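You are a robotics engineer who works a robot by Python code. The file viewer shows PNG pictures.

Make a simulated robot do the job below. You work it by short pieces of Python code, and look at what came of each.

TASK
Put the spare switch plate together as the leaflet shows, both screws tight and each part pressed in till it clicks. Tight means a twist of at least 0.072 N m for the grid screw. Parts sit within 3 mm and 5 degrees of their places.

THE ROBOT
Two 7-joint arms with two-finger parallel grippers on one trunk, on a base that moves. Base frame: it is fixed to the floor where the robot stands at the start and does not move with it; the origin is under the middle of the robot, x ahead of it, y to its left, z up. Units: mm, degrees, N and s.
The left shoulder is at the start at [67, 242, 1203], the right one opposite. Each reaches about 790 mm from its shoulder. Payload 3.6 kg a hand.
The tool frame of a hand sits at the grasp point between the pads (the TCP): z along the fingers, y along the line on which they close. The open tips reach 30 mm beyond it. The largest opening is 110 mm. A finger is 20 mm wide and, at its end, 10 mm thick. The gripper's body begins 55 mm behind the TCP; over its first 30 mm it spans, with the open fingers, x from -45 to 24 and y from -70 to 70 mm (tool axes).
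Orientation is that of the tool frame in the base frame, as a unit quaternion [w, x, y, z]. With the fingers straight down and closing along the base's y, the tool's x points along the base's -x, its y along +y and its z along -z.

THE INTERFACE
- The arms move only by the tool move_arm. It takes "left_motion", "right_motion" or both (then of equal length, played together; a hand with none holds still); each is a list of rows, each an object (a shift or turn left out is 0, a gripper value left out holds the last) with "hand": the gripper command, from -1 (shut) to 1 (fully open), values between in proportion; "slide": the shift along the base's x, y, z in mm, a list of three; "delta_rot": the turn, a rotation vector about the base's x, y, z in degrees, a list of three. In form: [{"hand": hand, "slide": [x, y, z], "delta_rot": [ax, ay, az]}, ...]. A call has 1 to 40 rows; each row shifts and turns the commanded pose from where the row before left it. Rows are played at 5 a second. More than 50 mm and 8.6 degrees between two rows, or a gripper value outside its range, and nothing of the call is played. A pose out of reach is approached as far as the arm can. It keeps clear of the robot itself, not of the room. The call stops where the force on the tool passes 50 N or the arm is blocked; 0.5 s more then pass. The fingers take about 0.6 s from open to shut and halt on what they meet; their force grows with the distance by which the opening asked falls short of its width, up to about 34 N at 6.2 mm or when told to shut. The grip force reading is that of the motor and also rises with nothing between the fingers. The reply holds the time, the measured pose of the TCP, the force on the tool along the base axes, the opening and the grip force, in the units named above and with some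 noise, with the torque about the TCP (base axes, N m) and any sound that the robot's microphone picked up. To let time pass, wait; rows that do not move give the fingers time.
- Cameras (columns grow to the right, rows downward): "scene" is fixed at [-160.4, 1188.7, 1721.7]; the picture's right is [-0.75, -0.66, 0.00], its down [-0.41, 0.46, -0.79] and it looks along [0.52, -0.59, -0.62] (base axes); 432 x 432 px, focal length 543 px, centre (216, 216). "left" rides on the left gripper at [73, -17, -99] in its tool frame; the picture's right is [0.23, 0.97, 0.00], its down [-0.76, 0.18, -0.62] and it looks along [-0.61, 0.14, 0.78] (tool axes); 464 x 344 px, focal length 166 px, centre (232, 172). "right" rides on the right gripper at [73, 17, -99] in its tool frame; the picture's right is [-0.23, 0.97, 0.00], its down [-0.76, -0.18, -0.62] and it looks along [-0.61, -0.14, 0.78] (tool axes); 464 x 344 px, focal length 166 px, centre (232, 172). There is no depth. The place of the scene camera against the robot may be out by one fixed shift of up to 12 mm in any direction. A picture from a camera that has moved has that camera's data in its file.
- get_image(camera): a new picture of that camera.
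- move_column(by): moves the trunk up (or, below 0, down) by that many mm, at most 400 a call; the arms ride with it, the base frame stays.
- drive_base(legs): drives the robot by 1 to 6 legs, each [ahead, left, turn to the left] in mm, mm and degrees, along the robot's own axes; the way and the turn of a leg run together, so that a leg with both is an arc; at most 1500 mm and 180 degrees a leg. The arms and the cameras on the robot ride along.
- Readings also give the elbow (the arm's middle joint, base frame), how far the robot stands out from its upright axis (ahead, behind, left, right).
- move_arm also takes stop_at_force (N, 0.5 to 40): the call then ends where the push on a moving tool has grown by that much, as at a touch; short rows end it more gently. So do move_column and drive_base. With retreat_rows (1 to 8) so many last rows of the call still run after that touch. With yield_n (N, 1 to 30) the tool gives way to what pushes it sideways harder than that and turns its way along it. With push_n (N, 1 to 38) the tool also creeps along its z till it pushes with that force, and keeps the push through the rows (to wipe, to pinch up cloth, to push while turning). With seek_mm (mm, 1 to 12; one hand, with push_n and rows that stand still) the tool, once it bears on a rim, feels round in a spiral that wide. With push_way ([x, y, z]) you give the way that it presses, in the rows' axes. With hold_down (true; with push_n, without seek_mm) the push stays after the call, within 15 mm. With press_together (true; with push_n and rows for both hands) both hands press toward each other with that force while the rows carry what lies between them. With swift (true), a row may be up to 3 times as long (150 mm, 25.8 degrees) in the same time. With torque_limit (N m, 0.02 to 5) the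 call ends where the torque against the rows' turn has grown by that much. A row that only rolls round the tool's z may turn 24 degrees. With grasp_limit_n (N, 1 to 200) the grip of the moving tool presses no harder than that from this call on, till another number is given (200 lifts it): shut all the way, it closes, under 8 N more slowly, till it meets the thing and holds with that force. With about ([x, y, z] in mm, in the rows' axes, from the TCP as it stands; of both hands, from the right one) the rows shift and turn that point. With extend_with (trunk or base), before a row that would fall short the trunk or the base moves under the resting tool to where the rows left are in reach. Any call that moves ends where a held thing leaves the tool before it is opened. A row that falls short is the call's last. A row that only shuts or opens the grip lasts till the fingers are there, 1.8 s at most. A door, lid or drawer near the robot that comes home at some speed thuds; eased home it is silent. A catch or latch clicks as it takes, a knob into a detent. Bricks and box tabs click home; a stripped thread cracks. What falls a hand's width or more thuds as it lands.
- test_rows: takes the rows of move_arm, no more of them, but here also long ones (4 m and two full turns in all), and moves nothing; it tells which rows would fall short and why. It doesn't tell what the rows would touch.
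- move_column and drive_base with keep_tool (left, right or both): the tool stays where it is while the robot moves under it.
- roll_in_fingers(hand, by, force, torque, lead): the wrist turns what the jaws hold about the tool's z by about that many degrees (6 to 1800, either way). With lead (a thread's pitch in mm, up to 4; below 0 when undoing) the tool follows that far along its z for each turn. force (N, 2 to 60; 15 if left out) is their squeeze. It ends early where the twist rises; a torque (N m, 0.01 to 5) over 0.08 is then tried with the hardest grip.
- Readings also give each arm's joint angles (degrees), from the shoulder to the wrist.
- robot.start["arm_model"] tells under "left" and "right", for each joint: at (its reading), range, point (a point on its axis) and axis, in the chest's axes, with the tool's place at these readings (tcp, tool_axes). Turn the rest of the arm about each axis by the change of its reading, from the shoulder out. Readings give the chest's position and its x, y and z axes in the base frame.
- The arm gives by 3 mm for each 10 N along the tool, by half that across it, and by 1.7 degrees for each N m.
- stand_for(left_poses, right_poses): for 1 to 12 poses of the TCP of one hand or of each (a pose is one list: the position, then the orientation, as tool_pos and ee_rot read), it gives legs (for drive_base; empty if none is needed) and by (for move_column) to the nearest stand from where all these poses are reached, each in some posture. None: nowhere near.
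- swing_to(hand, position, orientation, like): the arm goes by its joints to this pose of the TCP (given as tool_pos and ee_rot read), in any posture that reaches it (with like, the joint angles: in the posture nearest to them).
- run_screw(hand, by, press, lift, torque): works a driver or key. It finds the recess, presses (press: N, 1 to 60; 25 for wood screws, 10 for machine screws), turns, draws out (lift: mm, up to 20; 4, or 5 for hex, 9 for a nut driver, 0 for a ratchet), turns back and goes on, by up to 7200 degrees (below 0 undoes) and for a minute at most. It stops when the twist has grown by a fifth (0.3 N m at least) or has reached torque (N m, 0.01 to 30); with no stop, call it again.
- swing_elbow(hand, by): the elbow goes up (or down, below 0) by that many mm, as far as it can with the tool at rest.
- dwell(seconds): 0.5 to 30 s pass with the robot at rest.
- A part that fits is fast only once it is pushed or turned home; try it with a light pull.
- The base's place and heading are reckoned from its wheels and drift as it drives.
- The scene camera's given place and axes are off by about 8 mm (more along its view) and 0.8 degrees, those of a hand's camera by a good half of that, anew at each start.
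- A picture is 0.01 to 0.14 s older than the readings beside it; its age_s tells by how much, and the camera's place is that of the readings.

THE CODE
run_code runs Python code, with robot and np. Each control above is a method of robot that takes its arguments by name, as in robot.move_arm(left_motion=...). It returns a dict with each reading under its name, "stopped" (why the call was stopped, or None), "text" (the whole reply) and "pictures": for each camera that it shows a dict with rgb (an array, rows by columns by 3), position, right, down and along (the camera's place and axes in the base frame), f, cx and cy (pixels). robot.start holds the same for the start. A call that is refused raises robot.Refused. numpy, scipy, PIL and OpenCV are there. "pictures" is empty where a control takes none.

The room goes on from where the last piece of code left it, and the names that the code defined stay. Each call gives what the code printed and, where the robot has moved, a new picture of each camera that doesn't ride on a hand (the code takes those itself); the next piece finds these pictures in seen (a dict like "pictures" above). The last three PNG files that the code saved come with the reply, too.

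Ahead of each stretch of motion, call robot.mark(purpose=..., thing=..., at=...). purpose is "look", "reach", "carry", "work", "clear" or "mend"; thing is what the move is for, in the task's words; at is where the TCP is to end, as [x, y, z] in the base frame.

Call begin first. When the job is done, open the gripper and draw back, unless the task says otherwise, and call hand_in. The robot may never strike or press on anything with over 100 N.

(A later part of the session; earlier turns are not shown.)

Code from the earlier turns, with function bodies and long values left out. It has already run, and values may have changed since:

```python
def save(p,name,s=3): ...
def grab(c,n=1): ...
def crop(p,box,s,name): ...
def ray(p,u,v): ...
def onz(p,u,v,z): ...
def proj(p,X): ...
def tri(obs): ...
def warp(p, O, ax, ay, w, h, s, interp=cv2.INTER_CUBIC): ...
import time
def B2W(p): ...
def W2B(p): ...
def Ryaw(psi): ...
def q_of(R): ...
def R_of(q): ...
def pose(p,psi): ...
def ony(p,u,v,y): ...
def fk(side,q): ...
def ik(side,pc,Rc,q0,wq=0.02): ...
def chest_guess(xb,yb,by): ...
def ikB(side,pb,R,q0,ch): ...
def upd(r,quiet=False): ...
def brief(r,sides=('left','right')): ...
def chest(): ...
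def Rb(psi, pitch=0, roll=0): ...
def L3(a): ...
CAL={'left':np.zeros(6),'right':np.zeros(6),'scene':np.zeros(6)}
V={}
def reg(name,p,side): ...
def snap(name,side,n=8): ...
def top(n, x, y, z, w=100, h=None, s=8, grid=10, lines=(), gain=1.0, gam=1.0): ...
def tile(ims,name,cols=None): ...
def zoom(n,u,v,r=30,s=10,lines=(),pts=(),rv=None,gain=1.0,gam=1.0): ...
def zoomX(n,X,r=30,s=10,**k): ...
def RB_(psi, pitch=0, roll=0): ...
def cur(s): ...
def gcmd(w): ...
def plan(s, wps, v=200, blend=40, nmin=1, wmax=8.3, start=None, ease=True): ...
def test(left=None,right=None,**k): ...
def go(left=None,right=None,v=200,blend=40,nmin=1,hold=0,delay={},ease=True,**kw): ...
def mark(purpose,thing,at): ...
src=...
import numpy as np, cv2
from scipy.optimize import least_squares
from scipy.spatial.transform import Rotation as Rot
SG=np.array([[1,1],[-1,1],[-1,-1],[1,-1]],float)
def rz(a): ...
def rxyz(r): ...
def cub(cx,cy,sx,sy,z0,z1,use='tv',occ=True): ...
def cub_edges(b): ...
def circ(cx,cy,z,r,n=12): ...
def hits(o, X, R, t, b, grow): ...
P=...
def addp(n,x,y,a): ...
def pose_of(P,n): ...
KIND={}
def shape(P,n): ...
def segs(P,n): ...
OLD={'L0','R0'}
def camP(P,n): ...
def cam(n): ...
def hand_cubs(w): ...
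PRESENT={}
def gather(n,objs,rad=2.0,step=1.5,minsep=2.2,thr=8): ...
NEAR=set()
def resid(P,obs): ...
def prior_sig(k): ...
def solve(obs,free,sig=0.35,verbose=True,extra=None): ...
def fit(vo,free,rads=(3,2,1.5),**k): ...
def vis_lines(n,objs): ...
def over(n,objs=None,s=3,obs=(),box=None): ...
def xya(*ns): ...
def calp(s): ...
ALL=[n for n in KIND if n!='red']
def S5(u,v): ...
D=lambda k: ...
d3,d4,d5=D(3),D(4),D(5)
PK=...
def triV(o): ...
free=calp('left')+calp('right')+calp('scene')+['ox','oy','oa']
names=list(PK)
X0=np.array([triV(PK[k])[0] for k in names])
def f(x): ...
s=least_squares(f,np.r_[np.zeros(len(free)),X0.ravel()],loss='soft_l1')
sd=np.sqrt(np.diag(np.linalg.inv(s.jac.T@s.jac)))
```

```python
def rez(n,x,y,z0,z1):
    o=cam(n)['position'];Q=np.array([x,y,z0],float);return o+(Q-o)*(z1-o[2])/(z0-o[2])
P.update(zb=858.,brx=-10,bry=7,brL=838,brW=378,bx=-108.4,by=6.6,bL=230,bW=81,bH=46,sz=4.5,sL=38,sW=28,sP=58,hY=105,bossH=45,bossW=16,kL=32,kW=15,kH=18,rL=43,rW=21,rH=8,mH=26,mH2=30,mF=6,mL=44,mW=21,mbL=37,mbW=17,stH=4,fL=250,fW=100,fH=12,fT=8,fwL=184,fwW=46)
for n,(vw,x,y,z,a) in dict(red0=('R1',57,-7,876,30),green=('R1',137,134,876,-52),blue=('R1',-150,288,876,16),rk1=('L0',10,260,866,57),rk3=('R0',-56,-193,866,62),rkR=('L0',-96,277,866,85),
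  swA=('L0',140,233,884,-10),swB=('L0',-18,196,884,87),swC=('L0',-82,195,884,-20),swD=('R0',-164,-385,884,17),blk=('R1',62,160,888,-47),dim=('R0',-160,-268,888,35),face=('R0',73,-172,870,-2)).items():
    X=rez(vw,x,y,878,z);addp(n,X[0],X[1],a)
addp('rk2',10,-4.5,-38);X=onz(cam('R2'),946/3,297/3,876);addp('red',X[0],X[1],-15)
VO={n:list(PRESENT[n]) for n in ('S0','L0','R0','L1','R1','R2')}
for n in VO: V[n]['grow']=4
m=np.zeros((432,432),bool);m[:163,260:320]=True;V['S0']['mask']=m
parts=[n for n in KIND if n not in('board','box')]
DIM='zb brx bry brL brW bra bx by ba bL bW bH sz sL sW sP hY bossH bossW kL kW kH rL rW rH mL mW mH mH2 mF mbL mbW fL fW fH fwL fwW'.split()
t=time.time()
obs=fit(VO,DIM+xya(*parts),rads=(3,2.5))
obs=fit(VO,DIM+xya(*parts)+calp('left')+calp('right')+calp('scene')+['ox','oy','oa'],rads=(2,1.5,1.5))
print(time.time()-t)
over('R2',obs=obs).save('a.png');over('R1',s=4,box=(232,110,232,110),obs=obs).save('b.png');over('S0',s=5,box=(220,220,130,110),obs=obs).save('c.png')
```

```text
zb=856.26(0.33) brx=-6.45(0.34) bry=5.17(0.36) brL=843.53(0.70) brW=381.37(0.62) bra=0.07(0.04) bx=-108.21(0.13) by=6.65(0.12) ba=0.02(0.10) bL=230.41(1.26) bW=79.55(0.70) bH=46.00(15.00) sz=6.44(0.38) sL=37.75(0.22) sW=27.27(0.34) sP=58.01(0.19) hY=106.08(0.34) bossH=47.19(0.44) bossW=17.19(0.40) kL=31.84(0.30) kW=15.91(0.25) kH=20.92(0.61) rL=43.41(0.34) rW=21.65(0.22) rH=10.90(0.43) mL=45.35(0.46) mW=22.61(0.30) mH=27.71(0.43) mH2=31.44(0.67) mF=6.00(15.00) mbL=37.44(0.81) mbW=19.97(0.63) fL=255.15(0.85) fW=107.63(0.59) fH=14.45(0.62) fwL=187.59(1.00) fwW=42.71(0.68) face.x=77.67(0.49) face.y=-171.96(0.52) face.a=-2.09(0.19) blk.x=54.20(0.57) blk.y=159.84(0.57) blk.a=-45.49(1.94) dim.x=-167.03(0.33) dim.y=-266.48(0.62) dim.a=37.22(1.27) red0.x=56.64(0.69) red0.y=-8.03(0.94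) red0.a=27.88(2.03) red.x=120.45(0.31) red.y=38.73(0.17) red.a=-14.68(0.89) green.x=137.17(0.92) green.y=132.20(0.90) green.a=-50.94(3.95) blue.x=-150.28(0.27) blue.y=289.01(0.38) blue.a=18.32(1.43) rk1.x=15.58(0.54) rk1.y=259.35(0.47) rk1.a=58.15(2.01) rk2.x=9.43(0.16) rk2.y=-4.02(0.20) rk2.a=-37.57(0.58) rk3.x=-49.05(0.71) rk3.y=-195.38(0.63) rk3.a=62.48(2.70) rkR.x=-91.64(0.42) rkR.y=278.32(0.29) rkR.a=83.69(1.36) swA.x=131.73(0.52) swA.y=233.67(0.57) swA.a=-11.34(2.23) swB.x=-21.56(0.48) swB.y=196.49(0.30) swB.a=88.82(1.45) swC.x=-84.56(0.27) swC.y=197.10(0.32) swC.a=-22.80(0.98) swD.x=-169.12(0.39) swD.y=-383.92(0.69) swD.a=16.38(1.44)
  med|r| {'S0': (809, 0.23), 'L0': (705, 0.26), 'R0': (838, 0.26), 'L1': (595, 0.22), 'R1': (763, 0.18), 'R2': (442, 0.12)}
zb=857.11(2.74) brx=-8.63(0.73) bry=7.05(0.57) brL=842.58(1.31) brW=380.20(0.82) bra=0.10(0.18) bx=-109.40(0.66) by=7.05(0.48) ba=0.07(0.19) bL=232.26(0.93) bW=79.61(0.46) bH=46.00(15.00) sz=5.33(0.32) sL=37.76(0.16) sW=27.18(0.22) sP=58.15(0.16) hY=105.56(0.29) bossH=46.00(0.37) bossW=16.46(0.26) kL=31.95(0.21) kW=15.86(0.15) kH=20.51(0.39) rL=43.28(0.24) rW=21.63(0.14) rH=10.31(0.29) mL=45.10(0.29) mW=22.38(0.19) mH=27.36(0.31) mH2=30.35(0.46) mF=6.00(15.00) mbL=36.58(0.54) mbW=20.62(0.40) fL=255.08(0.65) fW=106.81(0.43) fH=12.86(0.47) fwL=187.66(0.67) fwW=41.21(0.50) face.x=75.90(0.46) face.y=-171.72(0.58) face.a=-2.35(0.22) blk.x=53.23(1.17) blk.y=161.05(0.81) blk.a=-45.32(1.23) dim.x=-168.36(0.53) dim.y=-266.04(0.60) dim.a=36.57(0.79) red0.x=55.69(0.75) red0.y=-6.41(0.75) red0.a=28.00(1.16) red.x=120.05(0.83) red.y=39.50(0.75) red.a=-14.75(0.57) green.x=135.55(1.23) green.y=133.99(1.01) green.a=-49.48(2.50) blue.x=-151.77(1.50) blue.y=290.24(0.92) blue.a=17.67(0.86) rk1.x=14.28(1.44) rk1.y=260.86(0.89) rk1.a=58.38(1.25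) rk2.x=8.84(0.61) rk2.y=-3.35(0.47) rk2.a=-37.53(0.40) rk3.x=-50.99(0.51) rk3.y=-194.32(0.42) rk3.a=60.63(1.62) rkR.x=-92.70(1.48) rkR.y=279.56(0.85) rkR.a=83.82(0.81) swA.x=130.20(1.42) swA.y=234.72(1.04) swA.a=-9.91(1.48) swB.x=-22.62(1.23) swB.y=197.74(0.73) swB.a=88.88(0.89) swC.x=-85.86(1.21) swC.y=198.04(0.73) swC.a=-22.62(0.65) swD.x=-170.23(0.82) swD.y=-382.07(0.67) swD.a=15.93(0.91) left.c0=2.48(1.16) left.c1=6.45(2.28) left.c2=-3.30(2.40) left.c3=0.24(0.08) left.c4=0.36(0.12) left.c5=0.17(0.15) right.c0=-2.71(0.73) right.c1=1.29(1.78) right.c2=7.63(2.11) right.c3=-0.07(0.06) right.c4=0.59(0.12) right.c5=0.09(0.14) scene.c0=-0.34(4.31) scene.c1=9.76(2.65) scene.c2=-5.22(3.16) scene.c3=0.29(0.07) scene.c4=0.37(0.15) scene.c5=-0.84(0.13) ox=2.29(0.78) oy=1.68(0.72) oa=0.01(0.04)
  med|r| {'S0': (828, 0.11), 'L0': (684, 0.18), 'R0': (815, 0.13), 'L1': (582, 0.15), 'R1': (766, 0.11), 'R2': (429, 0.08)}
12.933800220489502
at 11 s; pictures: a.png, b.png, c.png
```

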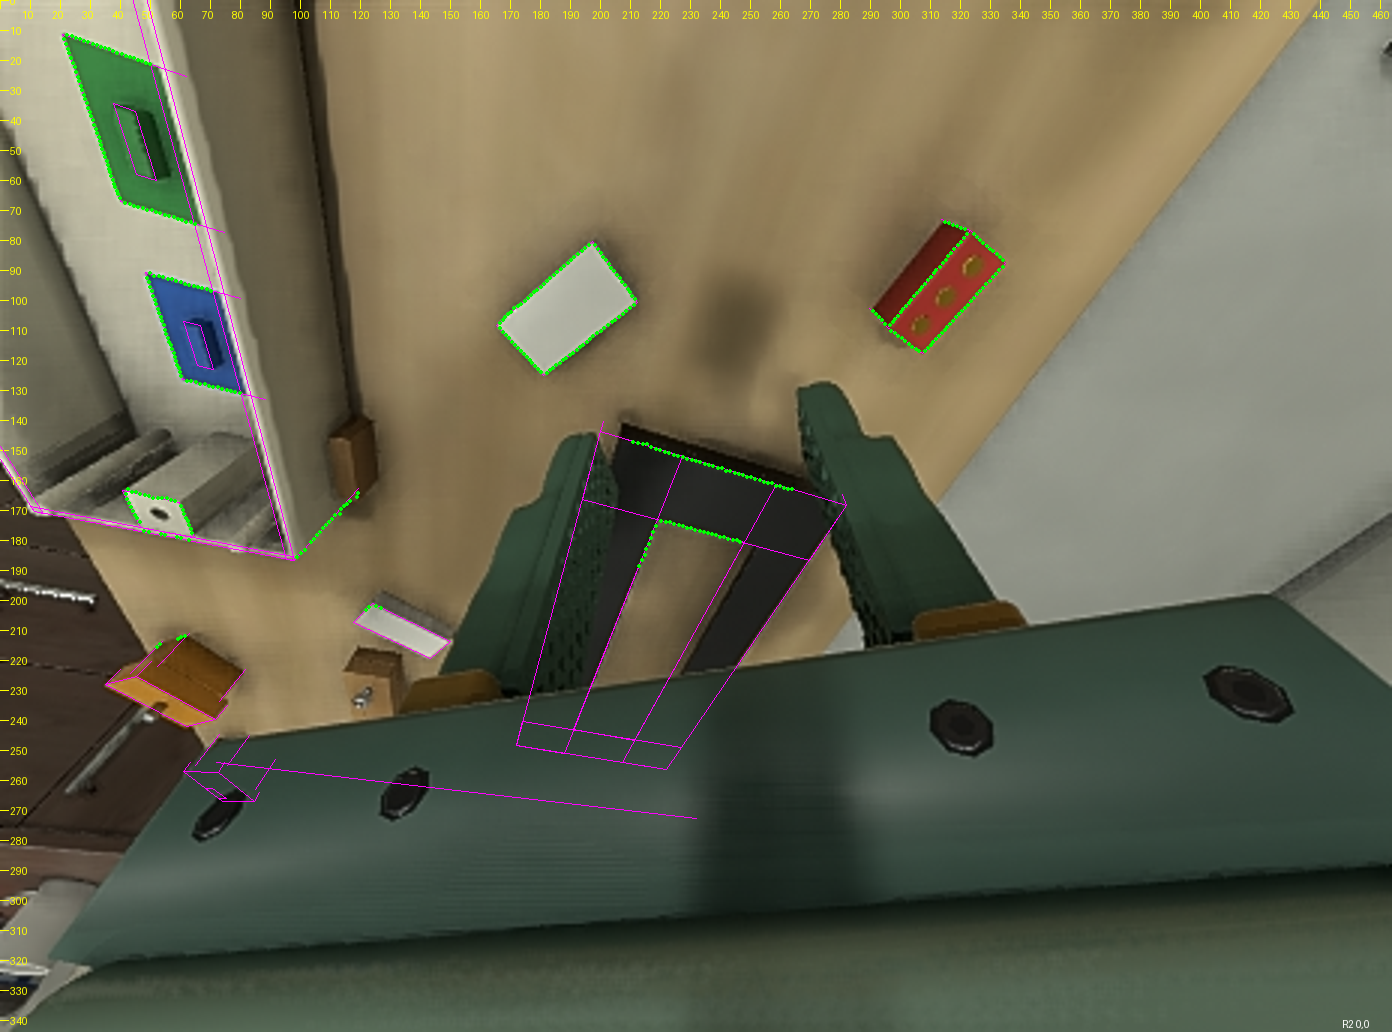

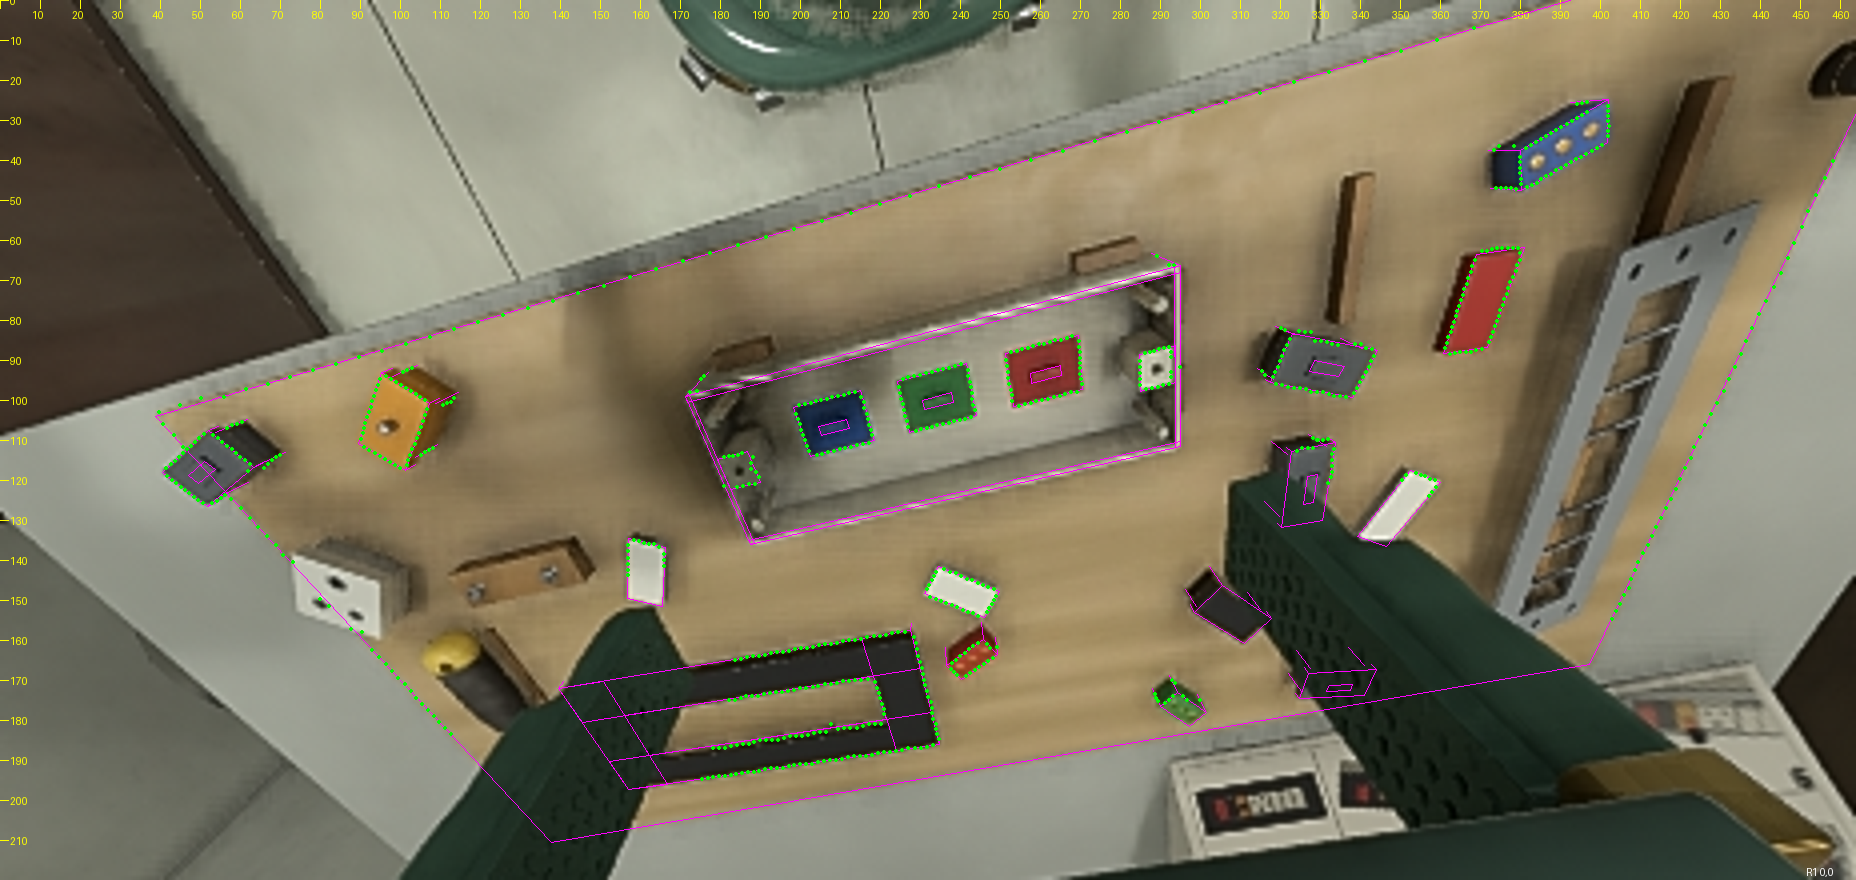

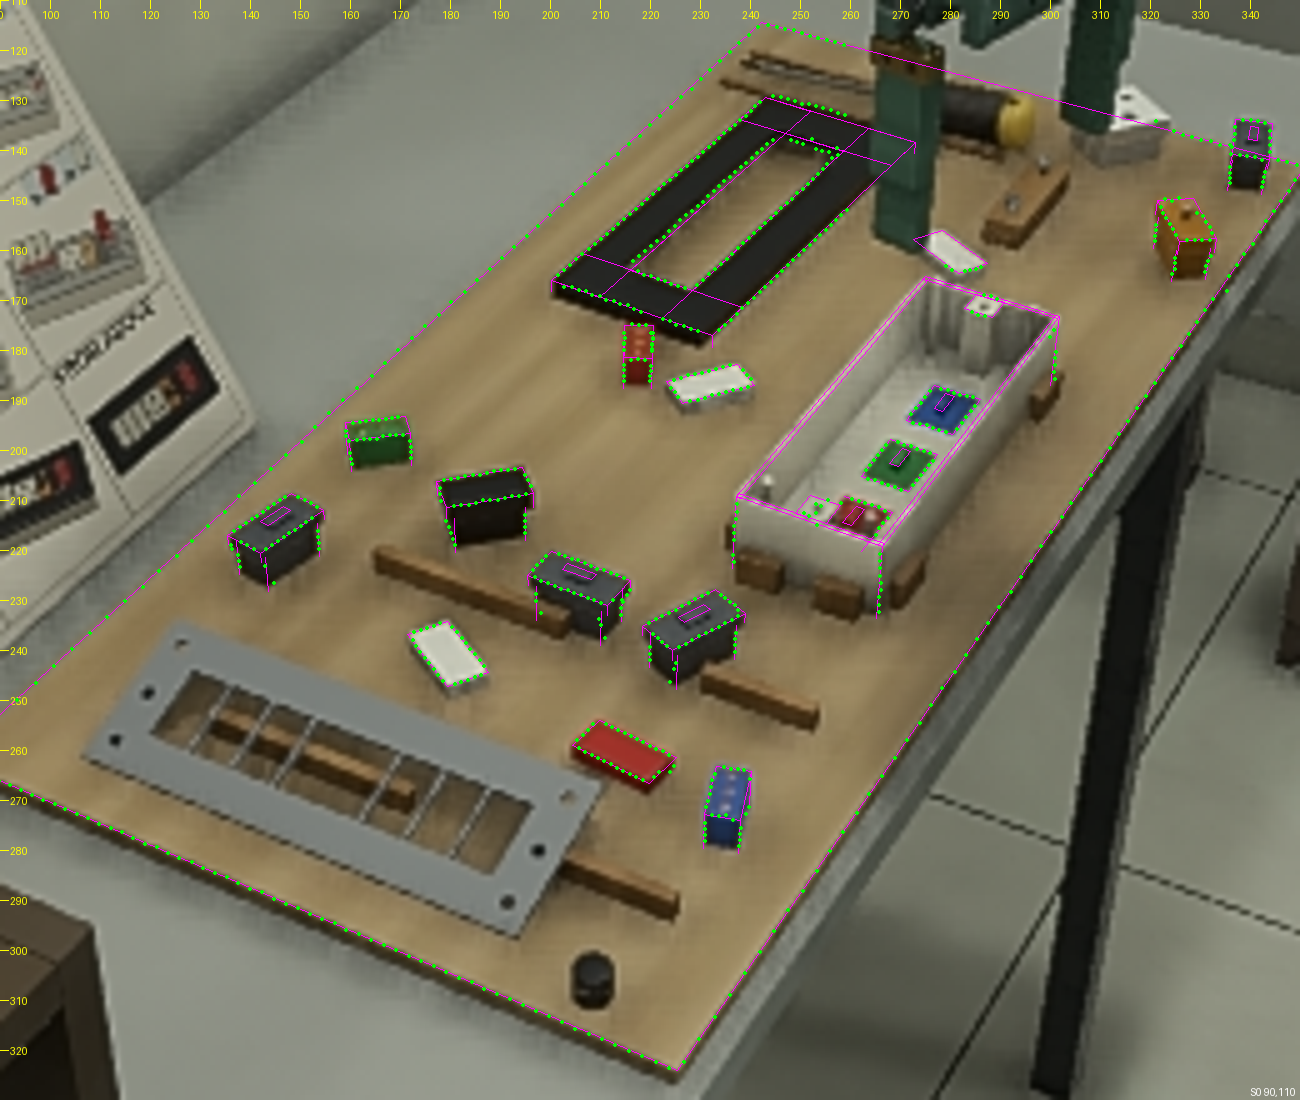

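```python
def tipl(n):
    v=V[n];E=[]
    for s in(1,-1): E+=cub_edges(cub(0,s*(v['w']/2+5),20,10,0,30,'tv'))
    return [(v['tR']@a+v['tp'],v['tR']@b+v['tp']) for a,b in E]
def tipz(n,s,r=22,k=8):
    v=V[n];return zoomX(n,v['tR']@np.array([0,s*(v['w']/2+3),22])+v['tp'],r,k,lines=tipl(n),gam=0.7)
tile([tipz(n,s,25,9) for s in(1,-1) for n in('R1','R2','L1')],'a.png',3)
```

```text
at 11 s; pictures: a.png
```

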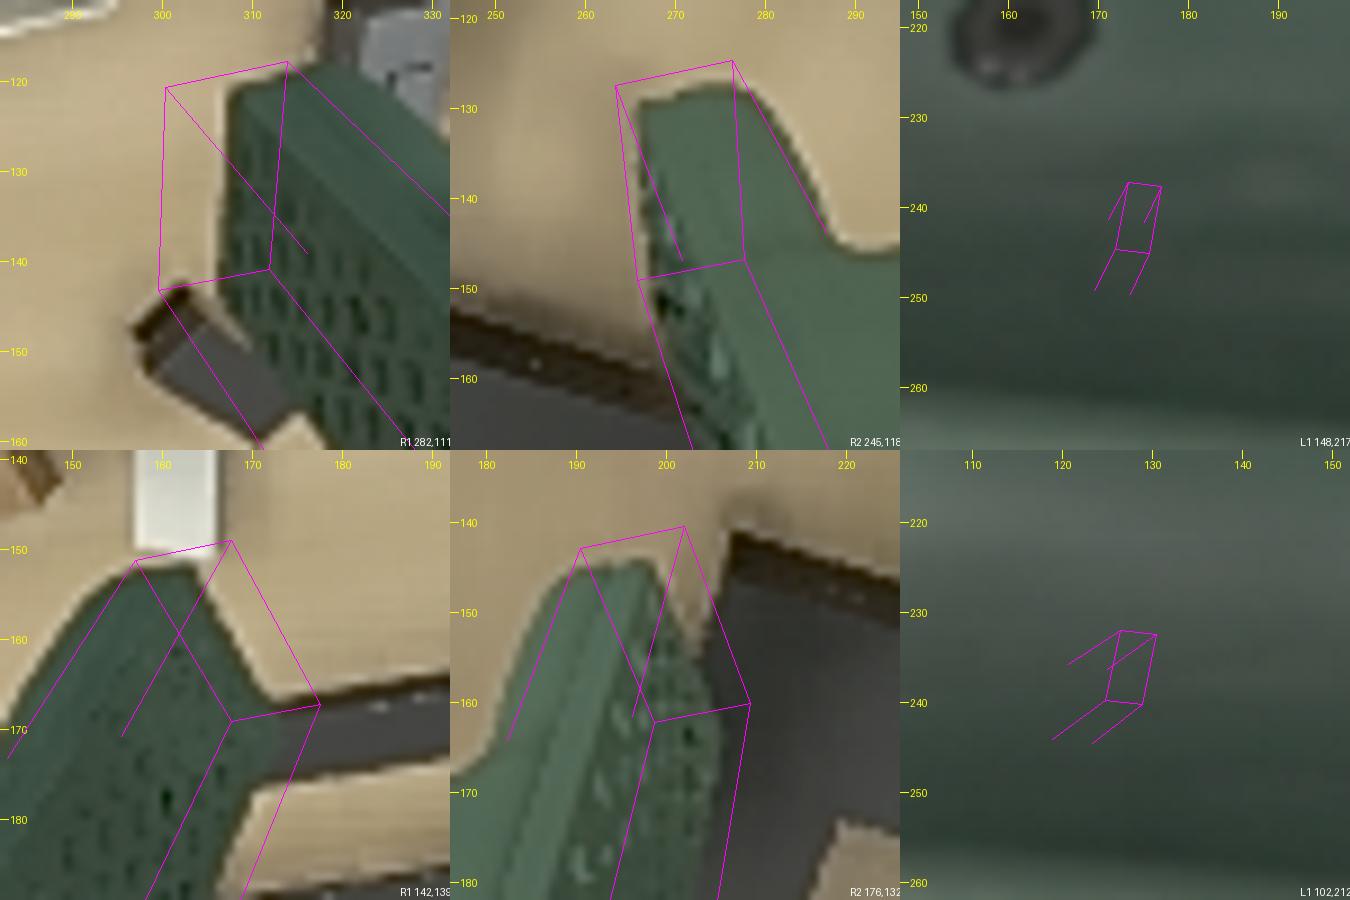

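```python
MT={}
for s,n in(('right','R2'),('left','L2')):
    v=V[n];MT[s]=(v['tR'].T@v['R0'],v['tR'].T@(v['t0']-v['tp']));print(s,MT[s][1],MT[s][0].T.round(3).tolist())
MT['right']=(np.array([[-.2279,.9737,0],[-.7617,-.1783,-.6229],[-.6066,-.142,.7823]]).T,MT['right'][1])
MT['left']=(np.array([[.2279,.9737,0],[-.7617,.1783,-.6229],[-.6066,.142,.7823]]).T,MT['left'][1])
for s in MT:
    U,_,Vt=np.linalg.svd(MT[s][0]);MT[s]=(U@Vt,MT[s][1])
def settool(n):
    v=V[n];R,t=MT[v['side']];v['tR']=v['R0']@R.T;v['tp']=v['t0']-v['tR']@t
for n in('L0','R0','L1','R1'): settool(n);V[n]['w']=110.
def camT(n):
    c=cam(n);v=V[n];R=v['tR'].T
    return dict(c,position=R@(c['position']-v['tp']),right=R@c['right'],down=R@c['down'],along=R@c['along'])
for n,pts in (('R1',[(307.3,122),(306.3,143),(163.8,153),(172,169)]),('R2',[(198.3,146),(205,160),(266,130)]),('L1',[(482/3,368/3),(483/3,425/3),(885/3,455/3),(860/3,500/3)])):
    c=camT(n);print(n,c['position'])
    for u,v in pts:
        d=ray(c,u,v);print('  ',(u,v),'slope y/z %.4f x/z %.4f'%(d[1]/d[2],d[0]/d[2]),'at z=30',onz(c,u,v,30))
for n,pts in (('R2',[(218/3,738/3),(1275/3,594/3)]),('L1',[(222/3,560/3),(1105/3,685/3)])):
    c=camT(n)
    for u,v in pts:
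        d=ray(c,u,v);print(n,'body','slope y/z %.4f x/z %.4f'%(d[1]/d[2],d[0]/d[2]),onz(c,u,v,-55))
tile([zoom('R2',75,248,25,9,gam=.7),zoom('R2',422,205,25,9,gam=.7),zoom('L1',75,190,25,9,gam=.7),zoom('L1',368,230,25,9,gam=.7),zoom('L1',155,135,25,9,gam=.7),zoom('L1',297,165,25,9,gam=.7)],'a.png',3)
```

```text
right [ 73.16  15.75 -97.87] [[-0.224, 0.974, -0.001], [-0.762, -0.176, -0.623], [-0.607, -0.139, 0.782]]
left [ 72.77 -17.61 -97.54] [[0.228, 0.974, -0.001], [-0.761, 0.178, -0.624], [-0.608, 0.143, 0.781]]
R1 [ 68.16  11.81 -92.7 ]
   (307.3, 122) slope y/z 0.3768 x/z -0.4994 at z=30 [ 6.89 58.03 30.  ]
   (306.3, 143) slope y/z 0.3780 x/z -0.6507 at z=30 [-11.68  58.19  30.  ]
   (163.8, 153) slope y/z -0.5973 x/z -0.5037 at z=30 [  6.36 -61.48  30.  ]
   (172, 169) slope y/z -0.6040 x/z -0.6477 at z=30 [-11.32 -62.31  30.  ]
R2 [ 68.15  11.83 -92.7 ]
   (198.3, 146) slope y/z -0.3398 x/z -0.5077 at z=30 [  5.86 -29.87  30.  ]
   (205, 160) slope y/z -0.3321 x/z -0.6282 at z=30 [ -8.94 -28.93  30.  ]
   (266, 130) slope y/z 0.1229 x/z -0.4945 at z=30 [ 7.47 26.9  30.  ]
L1 [  70.42  -14.52 -104.14]
   (160.66666666666666, 122.66666666666667) slope y/z -0.3321 x/z -0.4873 at z=30 [  5.06 -59.06  30.  ]
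   (161.0, 141.66666666666666) slope y/z -0.3337 x/z -0.6222 at z=30 [-13.03 -59.27  30.  ]
   (295.0, 151.66666666666666) slope y/z 0.5766 x/z -0.4911 at z=30 [ 4.54 62.83 30.  ]
   (286.6666666666667, 166.66666666666666) slope y/z 0.5755 x/z -0.6255 at z=30 [-13.48  62.69  30.  ]
R2 body slope y/z -2.2297 x/z -1.4412 [ 13.81 -72.23 -55.  ]
R2 body slope y/z 1.4522 x/z -1.4650 [ 12.91  66.58 -55.  ]
L1 body slope y/z -1.0351 x/z -1.2052 [ 11.2  -65.38 -55.  ]
L1 body slope y/z 1.7662 x/z -1.1822 [ 12.33  72.28 -55.  ]
at 11 s; pictures: a.png
```

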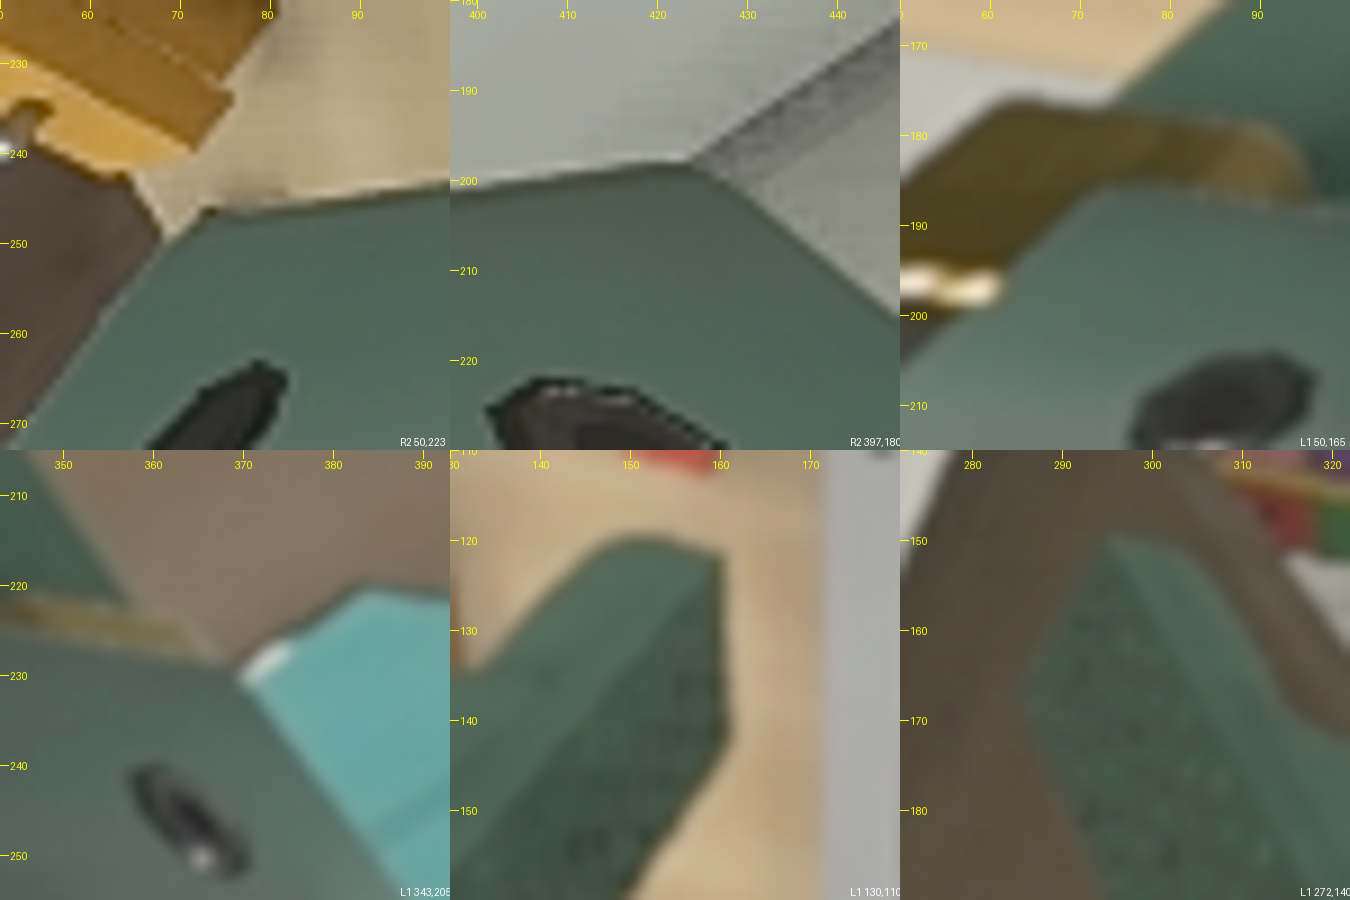

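```python
def handl(n):
    v=V[n];E=[]
    for s in(1,-1): E+=cub_edges(cub(0,s*(v['w']/2+5),20,10,0,30,'tv'))
    E+=cub_edges(cub(0,0,26,140,-56,-55,'t'))
    return [(v['tR']@a+v['tp'],v['tR']@b+v['tp']) for a,b in E]
tile([zoomX('S2',V['R2']['tp']+[0,0,15],30,11,lines=handl('R2'),gam=.7),zoomX('S1',V['L1']['tp']+[0,0,15],40,8,lines=handl('L1'),gam=.7),zoomX('S2',V['R2']['tp']+[0,0,15],30,11,gam=.7),zoomX('S1',V['L1']['tp']+[0,0,15],40,8,gam=.7)],'a.png',2)
```

```text
at 11 s; pictures: a.png
```

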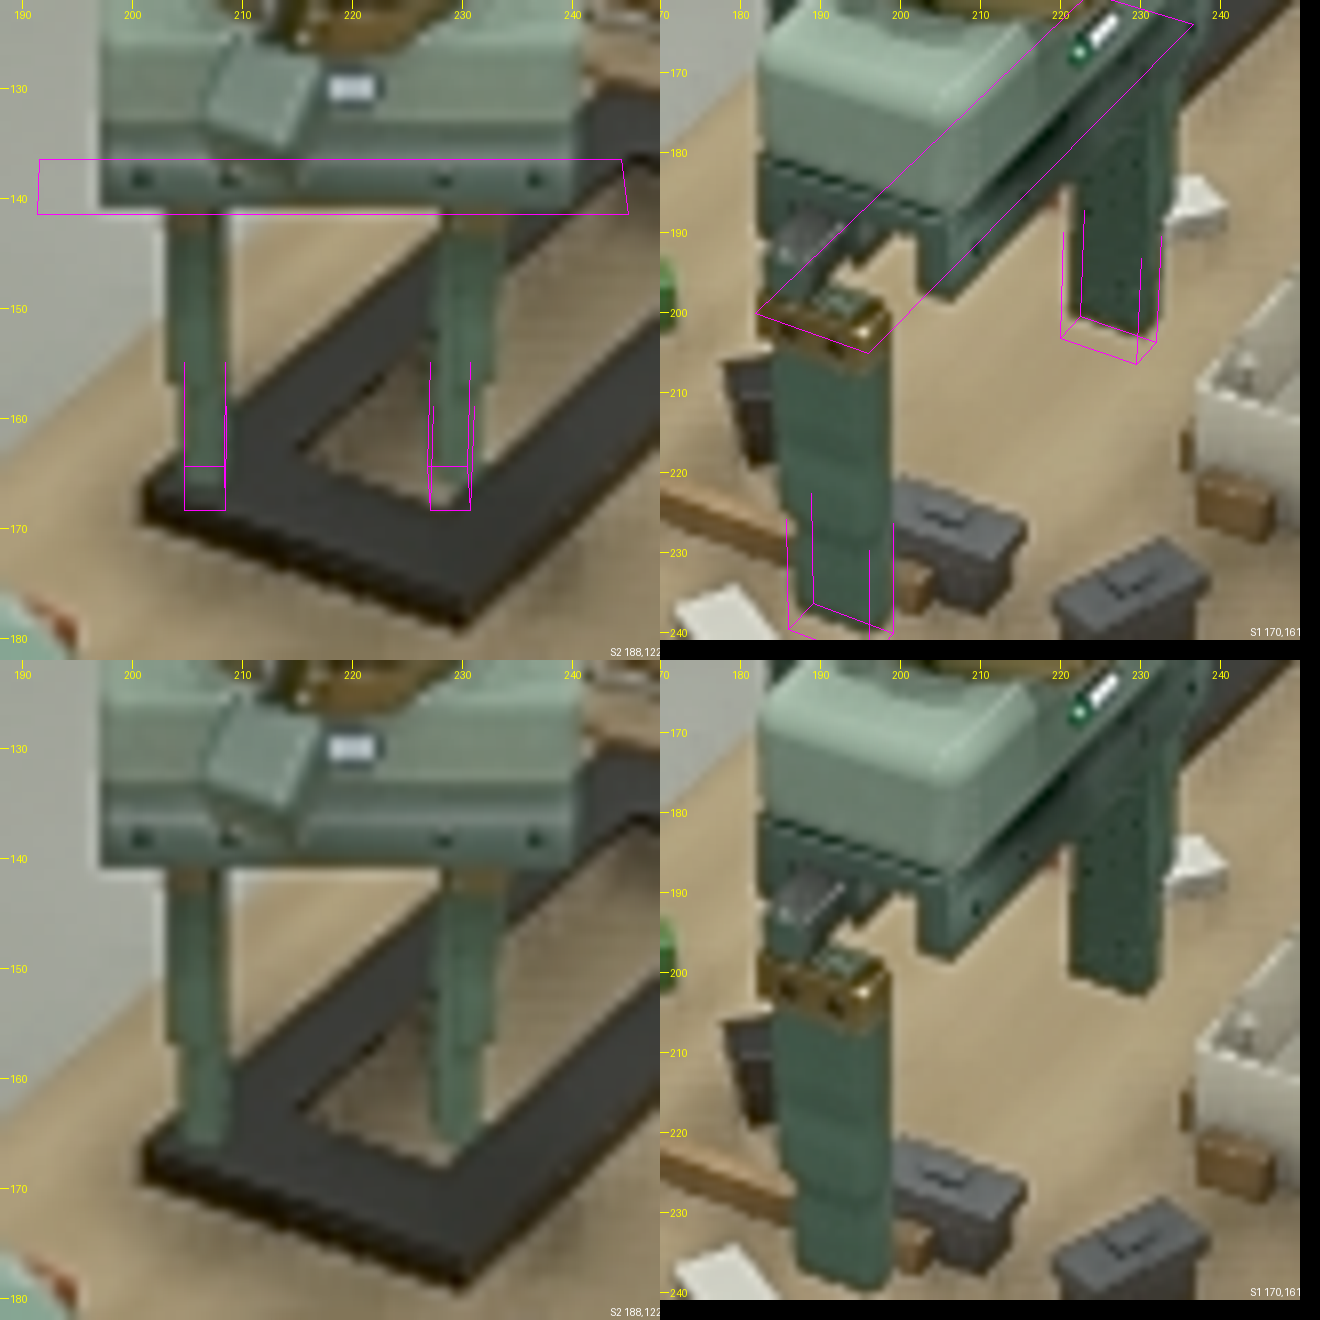

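```python
TIPS=[('R1',307.3,122,1),('R1',306.3,143,1),('R1',163.8,153,-1),('R1',172,169,-1),('R2',198.3,146,-1),('R2',205,160,-1),
      ('L1',160.6,123,-1),('L1',161.3,141,-1),('L1',293.6,151,1),('L1',286,165.5,1)]
P['tipd']=0.5
def extra(Q):
    r=[]
    for n,u,v_,s in TIPS:
        c=camP(Q,n);v=V[n];o=v['tR'].T@(c['position']-v['tp']);d=v['tR'].T@ray(c,u,v_)
        r.append(((o+d*(30-o[2])/d[2])[1]-s*(v['w']/2+Q['tipd']))/0.4)
    r.append((Q['tipd']-0.5)/0.5)
    return np.array(r)
_ps=prior_sig
def prior_sig(k):
    if k.endswith('.f'): return 1.0
    if '.c' in k and int(k[-1])<3: return [6,6,12][int(k[-1])]*(1.5 if k.startswith('scene') else 1)
    return _ps(k)
for s in('left','right','scene'):P[s+'.f']=0.
for n in VO: VO[n]=[m for m in VO[n] if m!='face']
parts=[m for m in parts if m!='face'];DIM=[k for k in DIM if k[0]!='f' and k not in('bH','mF')]
CALS=calp('left')+calp('right')+calp('scene')+['ox','oy','oa','tipd']
obs=fit(VO,DIM+xya(*parts)+CALS,rads=(1.5,1.5),extra=extra);print(extra(P))
P0=dict(P)
solve(obs,CALS+['left.f','right.f','scene.f']+DIM+xya(*parts),extra=extra);print(extra(P))
P.update(P0)
for n in('R2','L1'):print(camT(n)['position'])
```

```text
zb=847.48(1.02) brx=-7.67(0.62) bry=6.76(0.46) brL=841.97(0.77) brW=380.03(0.63) bra=-0.21(0.16) bx=-108.37(0.59) by=7.27(0.20) ba=-0.23(0.18) bL=232.70(0.86) bW=79.48(0.45) sz=5.16(0.33) sL=37.78(0.15) sW=27.22(0.23) sP=58.20(0.14) hY=105.86(0.26) bossH=45.81(0.36) bossW=16.57(0.25) kL=31.90(0.19) kW=15.85(0.15) kH=20.59(0.39) rL=43.24(0.22) rW=21.61(0.14) rH=10.23(0.30) mL=45.03(0.29) mW=22.39(0.19) mH=27.35(0.32) mH2=30.58(0.40) mbL=36.80(0.48) mbW=20.50(0.40) blk.x=54.70(1.03) blk.y=160.13(0.77) blk.a=-45.55(1.50) dim.x=-168.66(0.41) dim.y=-265.42(0.42) dim.a=36.30(0.72) red0.x=56.32(0.66) red0.y=-6.76(0.81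) red0.a=27.68(1.19) red.x=121.26(0.49) red.y=38.53(0.74) red.a=-15.05(0.56) green.x=136.89(0.99) green.y=132.96(0.94) green.a=-49.19(2.17) blue.x=-149.30(1.38) blue.y=290.59(0.34) blue.a=17.38(0.85) rk1.x=16.54(1.24) rk1.y=260.26(0.65) rk1.a=58.11(1.25) rk2.x=9.92(0.45) rk2.y=-3.75(0.43) rk2.a=-37.84(0.39) rk3.x=-50.89(0.44) rk3.y=-194.16(0.40) rk3.a=61.44(1.60) rkR.x=-90.21(1.35) rkR.y=279.62(0.37) rkR.a=83.48(0.81) swA.x=132.38(1.17) swA.y=233.27(1.00) swA.a=-10.46(1.77) swB.x=-20.63(1.10) swB.y=197.33(0.50) swB.a=88.43(1.01) swC.x=-83.90(1.10) swC.y=198.12(0.34) swC.a=-22.91(0.64) swD.x=-171.27(0.67) swD.y=-381.41(0.62) swD.a=15.73(0.89) left.c0=2.19(0.39) left.c1=2.40(1.74) left.c2=6.75(1.39) left.c3=0.20(0.11) left.c4=0.18(0.11) left.c5=0.39(0.13) right.c0=-1.42(0.43) right.c1=-4.00(0.84) right.c2=15.84(0.80) right.c3=-0.05(0.06) right.c4=0.38(0.11) right.c5=0.31(0.13) scene.c0=-7.36(3.96) scene.c1=16.76(2.00) scene.c2=2.44(2.27) scene.c3=0.29(0.07) scene.c4=0.61(0.14) scene.c5=-0.63(0.11) ox=1.27(0.52) oy=2.74(0.68) oa=-0.01(0.04) tipd=0.39(0.39)
  med|r| {'S0': (672, 0.1), 'L0': (337, 0.17), 'R0': (475, 0.11), 'L1': (393, 0.15), 'R1': (678, 0.11), 'R2': (432, 0.08)}
[-0.83 -0.71  0.99 -1.11 -0.82  1.18 -0.38 -0.3   0.32  0.59 -0.23]
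left.c0=2.08(0.42) left.c1=2.44(1.77) left.c2=6.96(1.64) left.c3=0.20(0.11) left.c4=0.21(0.12) left.c5=0.38(0.14) right.c0=-1.53(0.44) right.c1=-4.09(0.85) right.c2=15.03(0.97) right.c3=-0.07(0.06) right.c4=0.43(0.11) right.c5=0.30(0.13) scene.c0=-6.10(4.14) scene.c1=16.42(2.02) scene.c2=4.86(7.21) scene.c3=0.28(0.07) scene.c4=0.56(0.15) scene.c5=-0.65(0.12) ox=1.43(0.54) oy=2.87(0.68) oa=0.00(0.04) tipd=0.45(0.39) left.f=-0.13(0.31) right.f=0.29(0.19) scene.f=-0.14(0.51) zb=847.78(1.05) brx=-7.66(0.62) bry=7.20(0.54) brL=841.01(0.96) brW=379.78(0.65) bra=-0.17(0.17) bx=-108.30(0.59) by=7.45(0.23) ba=-0.17(0.18) bL=232.73(0.87) bW=79.36(0.45) sz=5.15(0.36) sL=37.77(0.15) sW=27.23(0.23) sP=58.15(0.14) hY=105.76(0.27) bossH=45.78(0.38) bossW=16.56(0.26) kL=31.94(0.19) kW=15.86(0.15) kH=20.49(0.40) rL=43.22(0.22) rW=21.61(0.14) rH=10.19(0.32) mL=45.00(0.29) mW=22.38(0.19) mH=27.26(0.34) mH2=30.33(0.43) mbL=36.76(0.48) mbW=20.49(0.40) blk.x=54.71(1.03) blk.y=160.20(0.77) blk.a=-45.55(1.50) dim.x=-168.28(0.49) dim.y=-265.20(0.44) dim.a=36.37(0.72) red0.x=56.31(0.66) red0.y=-6.49(0.83) red0.a=27.85(1.19) red.x=121.22(0.49) red.y=38.82(0.78) red.a=-15.02(0.56) green.x=136.81(1.00) green.y=133.12(0.95) green.a=-49.27(2.16) blue.x=-149.41(1.39) blue.y=290.61(0.34) blue.a=17.44(0.85) rk1.x=16.43(1.25) rk1.y=260.34(0.65) rk1.a=58.20(1.26) rk2.x=9.89(0.45) rk2.y=-3.52(0.46) rk2.a=-37.78(0.39) rk3.x=-50.62(0.48) rk3.y=-193.73(0.47) rk3.a=61.42(1.59) rkR.x=-90.29(1.36) rkR.y=279.63(0.38) rkR.a=83.49(0.81) swA.x=132.23(1.18) swA.y=233.40(1.01) swA.a=-10.44(1.77) swB.x=-20.67(1.10) swB.y=197.43(0.50) swB.a=88.49(1.01) swC.x=-83.93(1.11) swC.y=198.18(0.35) swC.a=-22.87(0.64) swD.x=-170.85(0.74) swD.y=-380.70(0.74) swD.a=15.79(0.89)
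  med|r| {'S0': (672, 0.09), 'L0': (337, 0.16), 'R0': (475, 0.11), 'L1': (393, 0.15), 'R1': (678, 0.11), 'R2': (432, 0.08)}
[-0.49 -0.37  0.9  -1.16 -0.76  1.27 -0.32 -0.23  0.08  0.38 -0.1 ]
[ 66.9   12.87 -82.99]
[ 67.35 -14.09 -93.76]
at 11 s; pictures: none, as the robot has not moved
```

```python
OFF={}
def snap(name,side,n=8,present=None):
    v=reg(name,grab(side,n),side)
    if side!='scene':
        tp,tR=v['tp'],v['tR'];v['rp'],v['rR']=tp,tR;settool(name)
        OFF[side]=(v['tp']-tp,Rot.from_matrix(v['tR']@tR.T))
        print(name,'camera-derived TCP minus reading',v['tp']-tp,np.degrees(OFF[side][1].as_rotvec()))
        for i in range(6): P['%s.d%d'%(name,i)]=0.
    PRESENT[name]=list(present or NOW)
    return v
NOW=[n for n in KIND if n!='red0']
MT['right']=(MT['right'][0],np.array([73.16,15.75,-97.87]));
w=[([121.3,38.5,922],RB_(-105),36)]
test(right=w+[([121.3,38.5,885],None,None)])
mark('reach','red terminal block',[121.3,38.5,885])
go(right=w,v=150)
snap('R3','right')
o=gather('R3',['red','rk2','box'],2)
over('R3',obs=o).save('a.png')
```

```text
[9] every row is in reach
stopped: None | right joints allow a turn about the tool's z of: [240.0, -110.0] | t 12.8
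  right pB [120.96  38.9  921.2 ] ypr [-105.21   -0.08    0.08] F [-0.92  0.01 -0.2 ] T [ 0.04  0.   -0.02] w 35.9 0.2 q [ 103.  -11. -105.   36. -107.   99.  -60.]
R3 camera-derived TCP minus reading [ 1.8  -0.23 -0.31] [-0.01 -0.05  0.16]
at 13 s; pictures: scene, a.png
```

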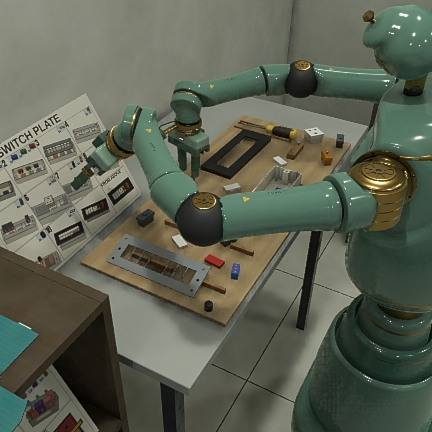

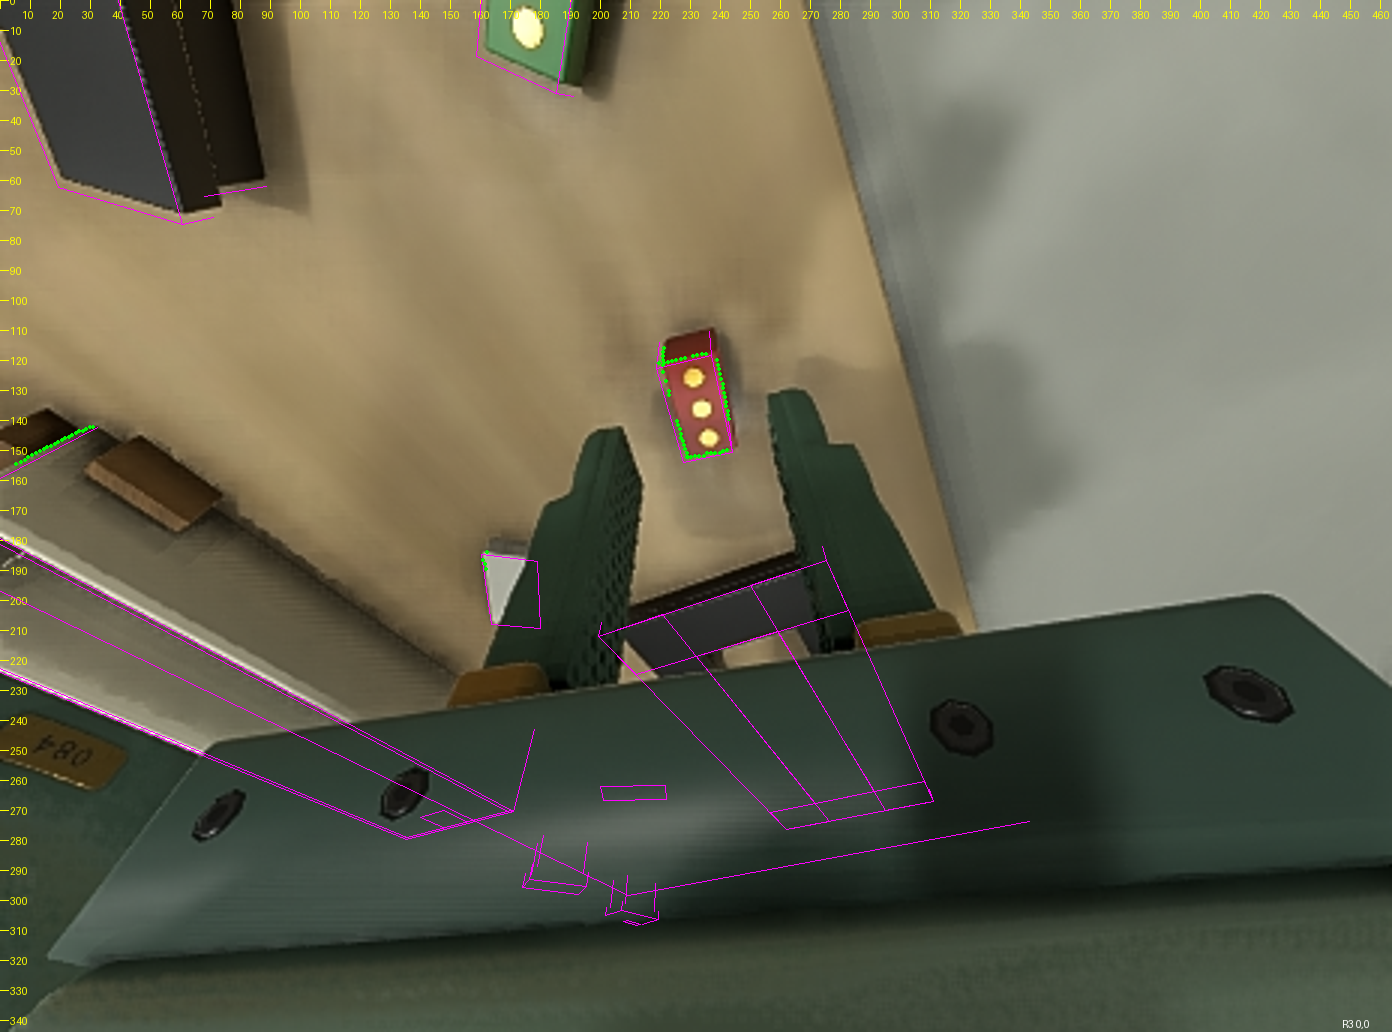

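```python
VO['R3']=['red','rk2','box','blk','green','board']
TIPS+=[]
obs=fit({'R3':['blk','green']},xya('blk','green'),rads=(4,3),verbose=False) if False else None
P['blk.y']+=1.5;P['green.y']+=1
def cost(obs): return sum(float(np.log1p((r/0.35)**2).sum()) for r in resid(P,obs))
obs=fit(VO,DIM+xya(*parts)+CALS,rads=(3,2,1.5),extra=extra);print(extra(P),cost(obs))
P0=dict(P)
V['R3']['t0']=V['R3']['t0']-OFF['right'][0]
solve(obs,DIM+xya(*parts)+CALS,extra=lambda Q:extra(Q),verbose=False);print('reading-based',cost(obs),extra(P))
V['R3']['t0']=V['R3']['t0']+OFF['right'][0];P.update(P0)
over('R3',obs=obs,s=5,box=(140,90,140,90)).save('a.png')
```

```text
zb=847.49(1.01) brx=-6.76(0.40) bry=6.12(0.36) brL=841.86(0.71) brW=379.74(0.57) bra=-0.48(0.08) bx=-107.49(0.32) by=7.06(0.19) ba=-0.45(0.09) bL=234.87(0.38) bW=78.75(0.37) sz=5.52(0.33) sL=37.70(0.15) sW=27.16(0.23) sP=58.24(0.13) hY=106.52(0.24) bossH=46.34(0.37) bossW=17.33(0.26) kL=31.94(0.17) kW=15.69(0.10) kH=20.18(0.35) rL=43.29(0.22) rW=21.62(0.14) rH=10.26(0.30) mL=44.81(0.27) mW=22.11(0.10) mH=27.38(0.32) mH2=30.68(0.36) mbL=37.06(0.39) mbW=20.41(0.41) blk.x=56.95(0.38) blk.y=159.84(0.33) blk.a=-44.99(0.32) dim.x=-168.93(0.32) dim.y=-265.21(0.36) dim.a=36.12(0.69) red0.x=57.38(0.49) red0.y=-7.71(0.62) red0.a=27.47(1.29) red.x=122.68(0.17) red.y=37.16(0.25) red.a=-15.49(0.41) green.x=138.65(0.25) green.y=132.22(0.39) green.a=-47.90(0.70) blue.x=-146.82(0.59) blue.y=290.81(0.33) blue.a=17.07(0.86) rk1.x=18.63(0.62) rk1.y=259.42(0.46) rk1.a=57.89(1.29) rk2.x=10.77(0.26) rk2.y=-4.64(0.22) rk2.a=-38.10(0.36) rk3.x=-50.78(0.43) rk3.y=-194.47(0.43) rk3.a=61.88(1.75) rkR.x=-88.55(0.65) rkR.y=279.44(0.32) rkR.a=82.92(0.82) swA.x=134.27(0.64) swA.y=231.92(0.64) swA.a=-10.76(1.80) swB.x=-18.67(0.57) swB.y=196.69(0.37) swB.a=88.20(1.12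) swC.x=-81.93(0.50) swC.y=197.83(0.29) swC.a=-23.22(0.64) swD.x=-172.12(0.46) swD.y=-381.49(0.61) swD.a=15.41(0.93) left.c0=1.85(0.33) left.c1=5.26(1.10) left.c2=8.95(0.93) left.c3=0.30(0.11) left.c4=0.01(0.06) left.c5=0.59(0.07) right.c0=-0.48(0.27) right.c1=-2.61(0.63) right.c2=16.59(0.71) right.c3=0.04(0.05) right.c4=0.18(0.05) right.c5=0.50(0.06) scene.c0=-14.55(2.08) scene.c1=15.14(1.87) scene.c2=3.54(1.90) scene.c3=0.26(0.07) scene.c4=0.86(0.08) scene.c5=-0.51(0.07) ox=0.55(0.31) oy=3.79(0.36) oa=-0.03(0.04) tipd=0.37(0.38)
  med|r| {'S0': (672, 0.1), 'L0': (322, 0.18), 'R0': (467, 0.12), 'L1': (369, 0.16), 'R1': (657, 0.12), 'R2': (412, 0.1), 'R3': (261, 0.13)}
[-0.01 -0.11  1.29 -0.96 -0.37  1.49 -0.06 -0.13  0.55  0.61 -0.25] 1069.7668242764378
reading-based 1055.1881186151395 [-0.3  -0.09  1.13 -0.88 -0.57  1.52 -0.22 -0.03  0.4   0.75 -0.24]
at 13 s; pictures: a.png
```

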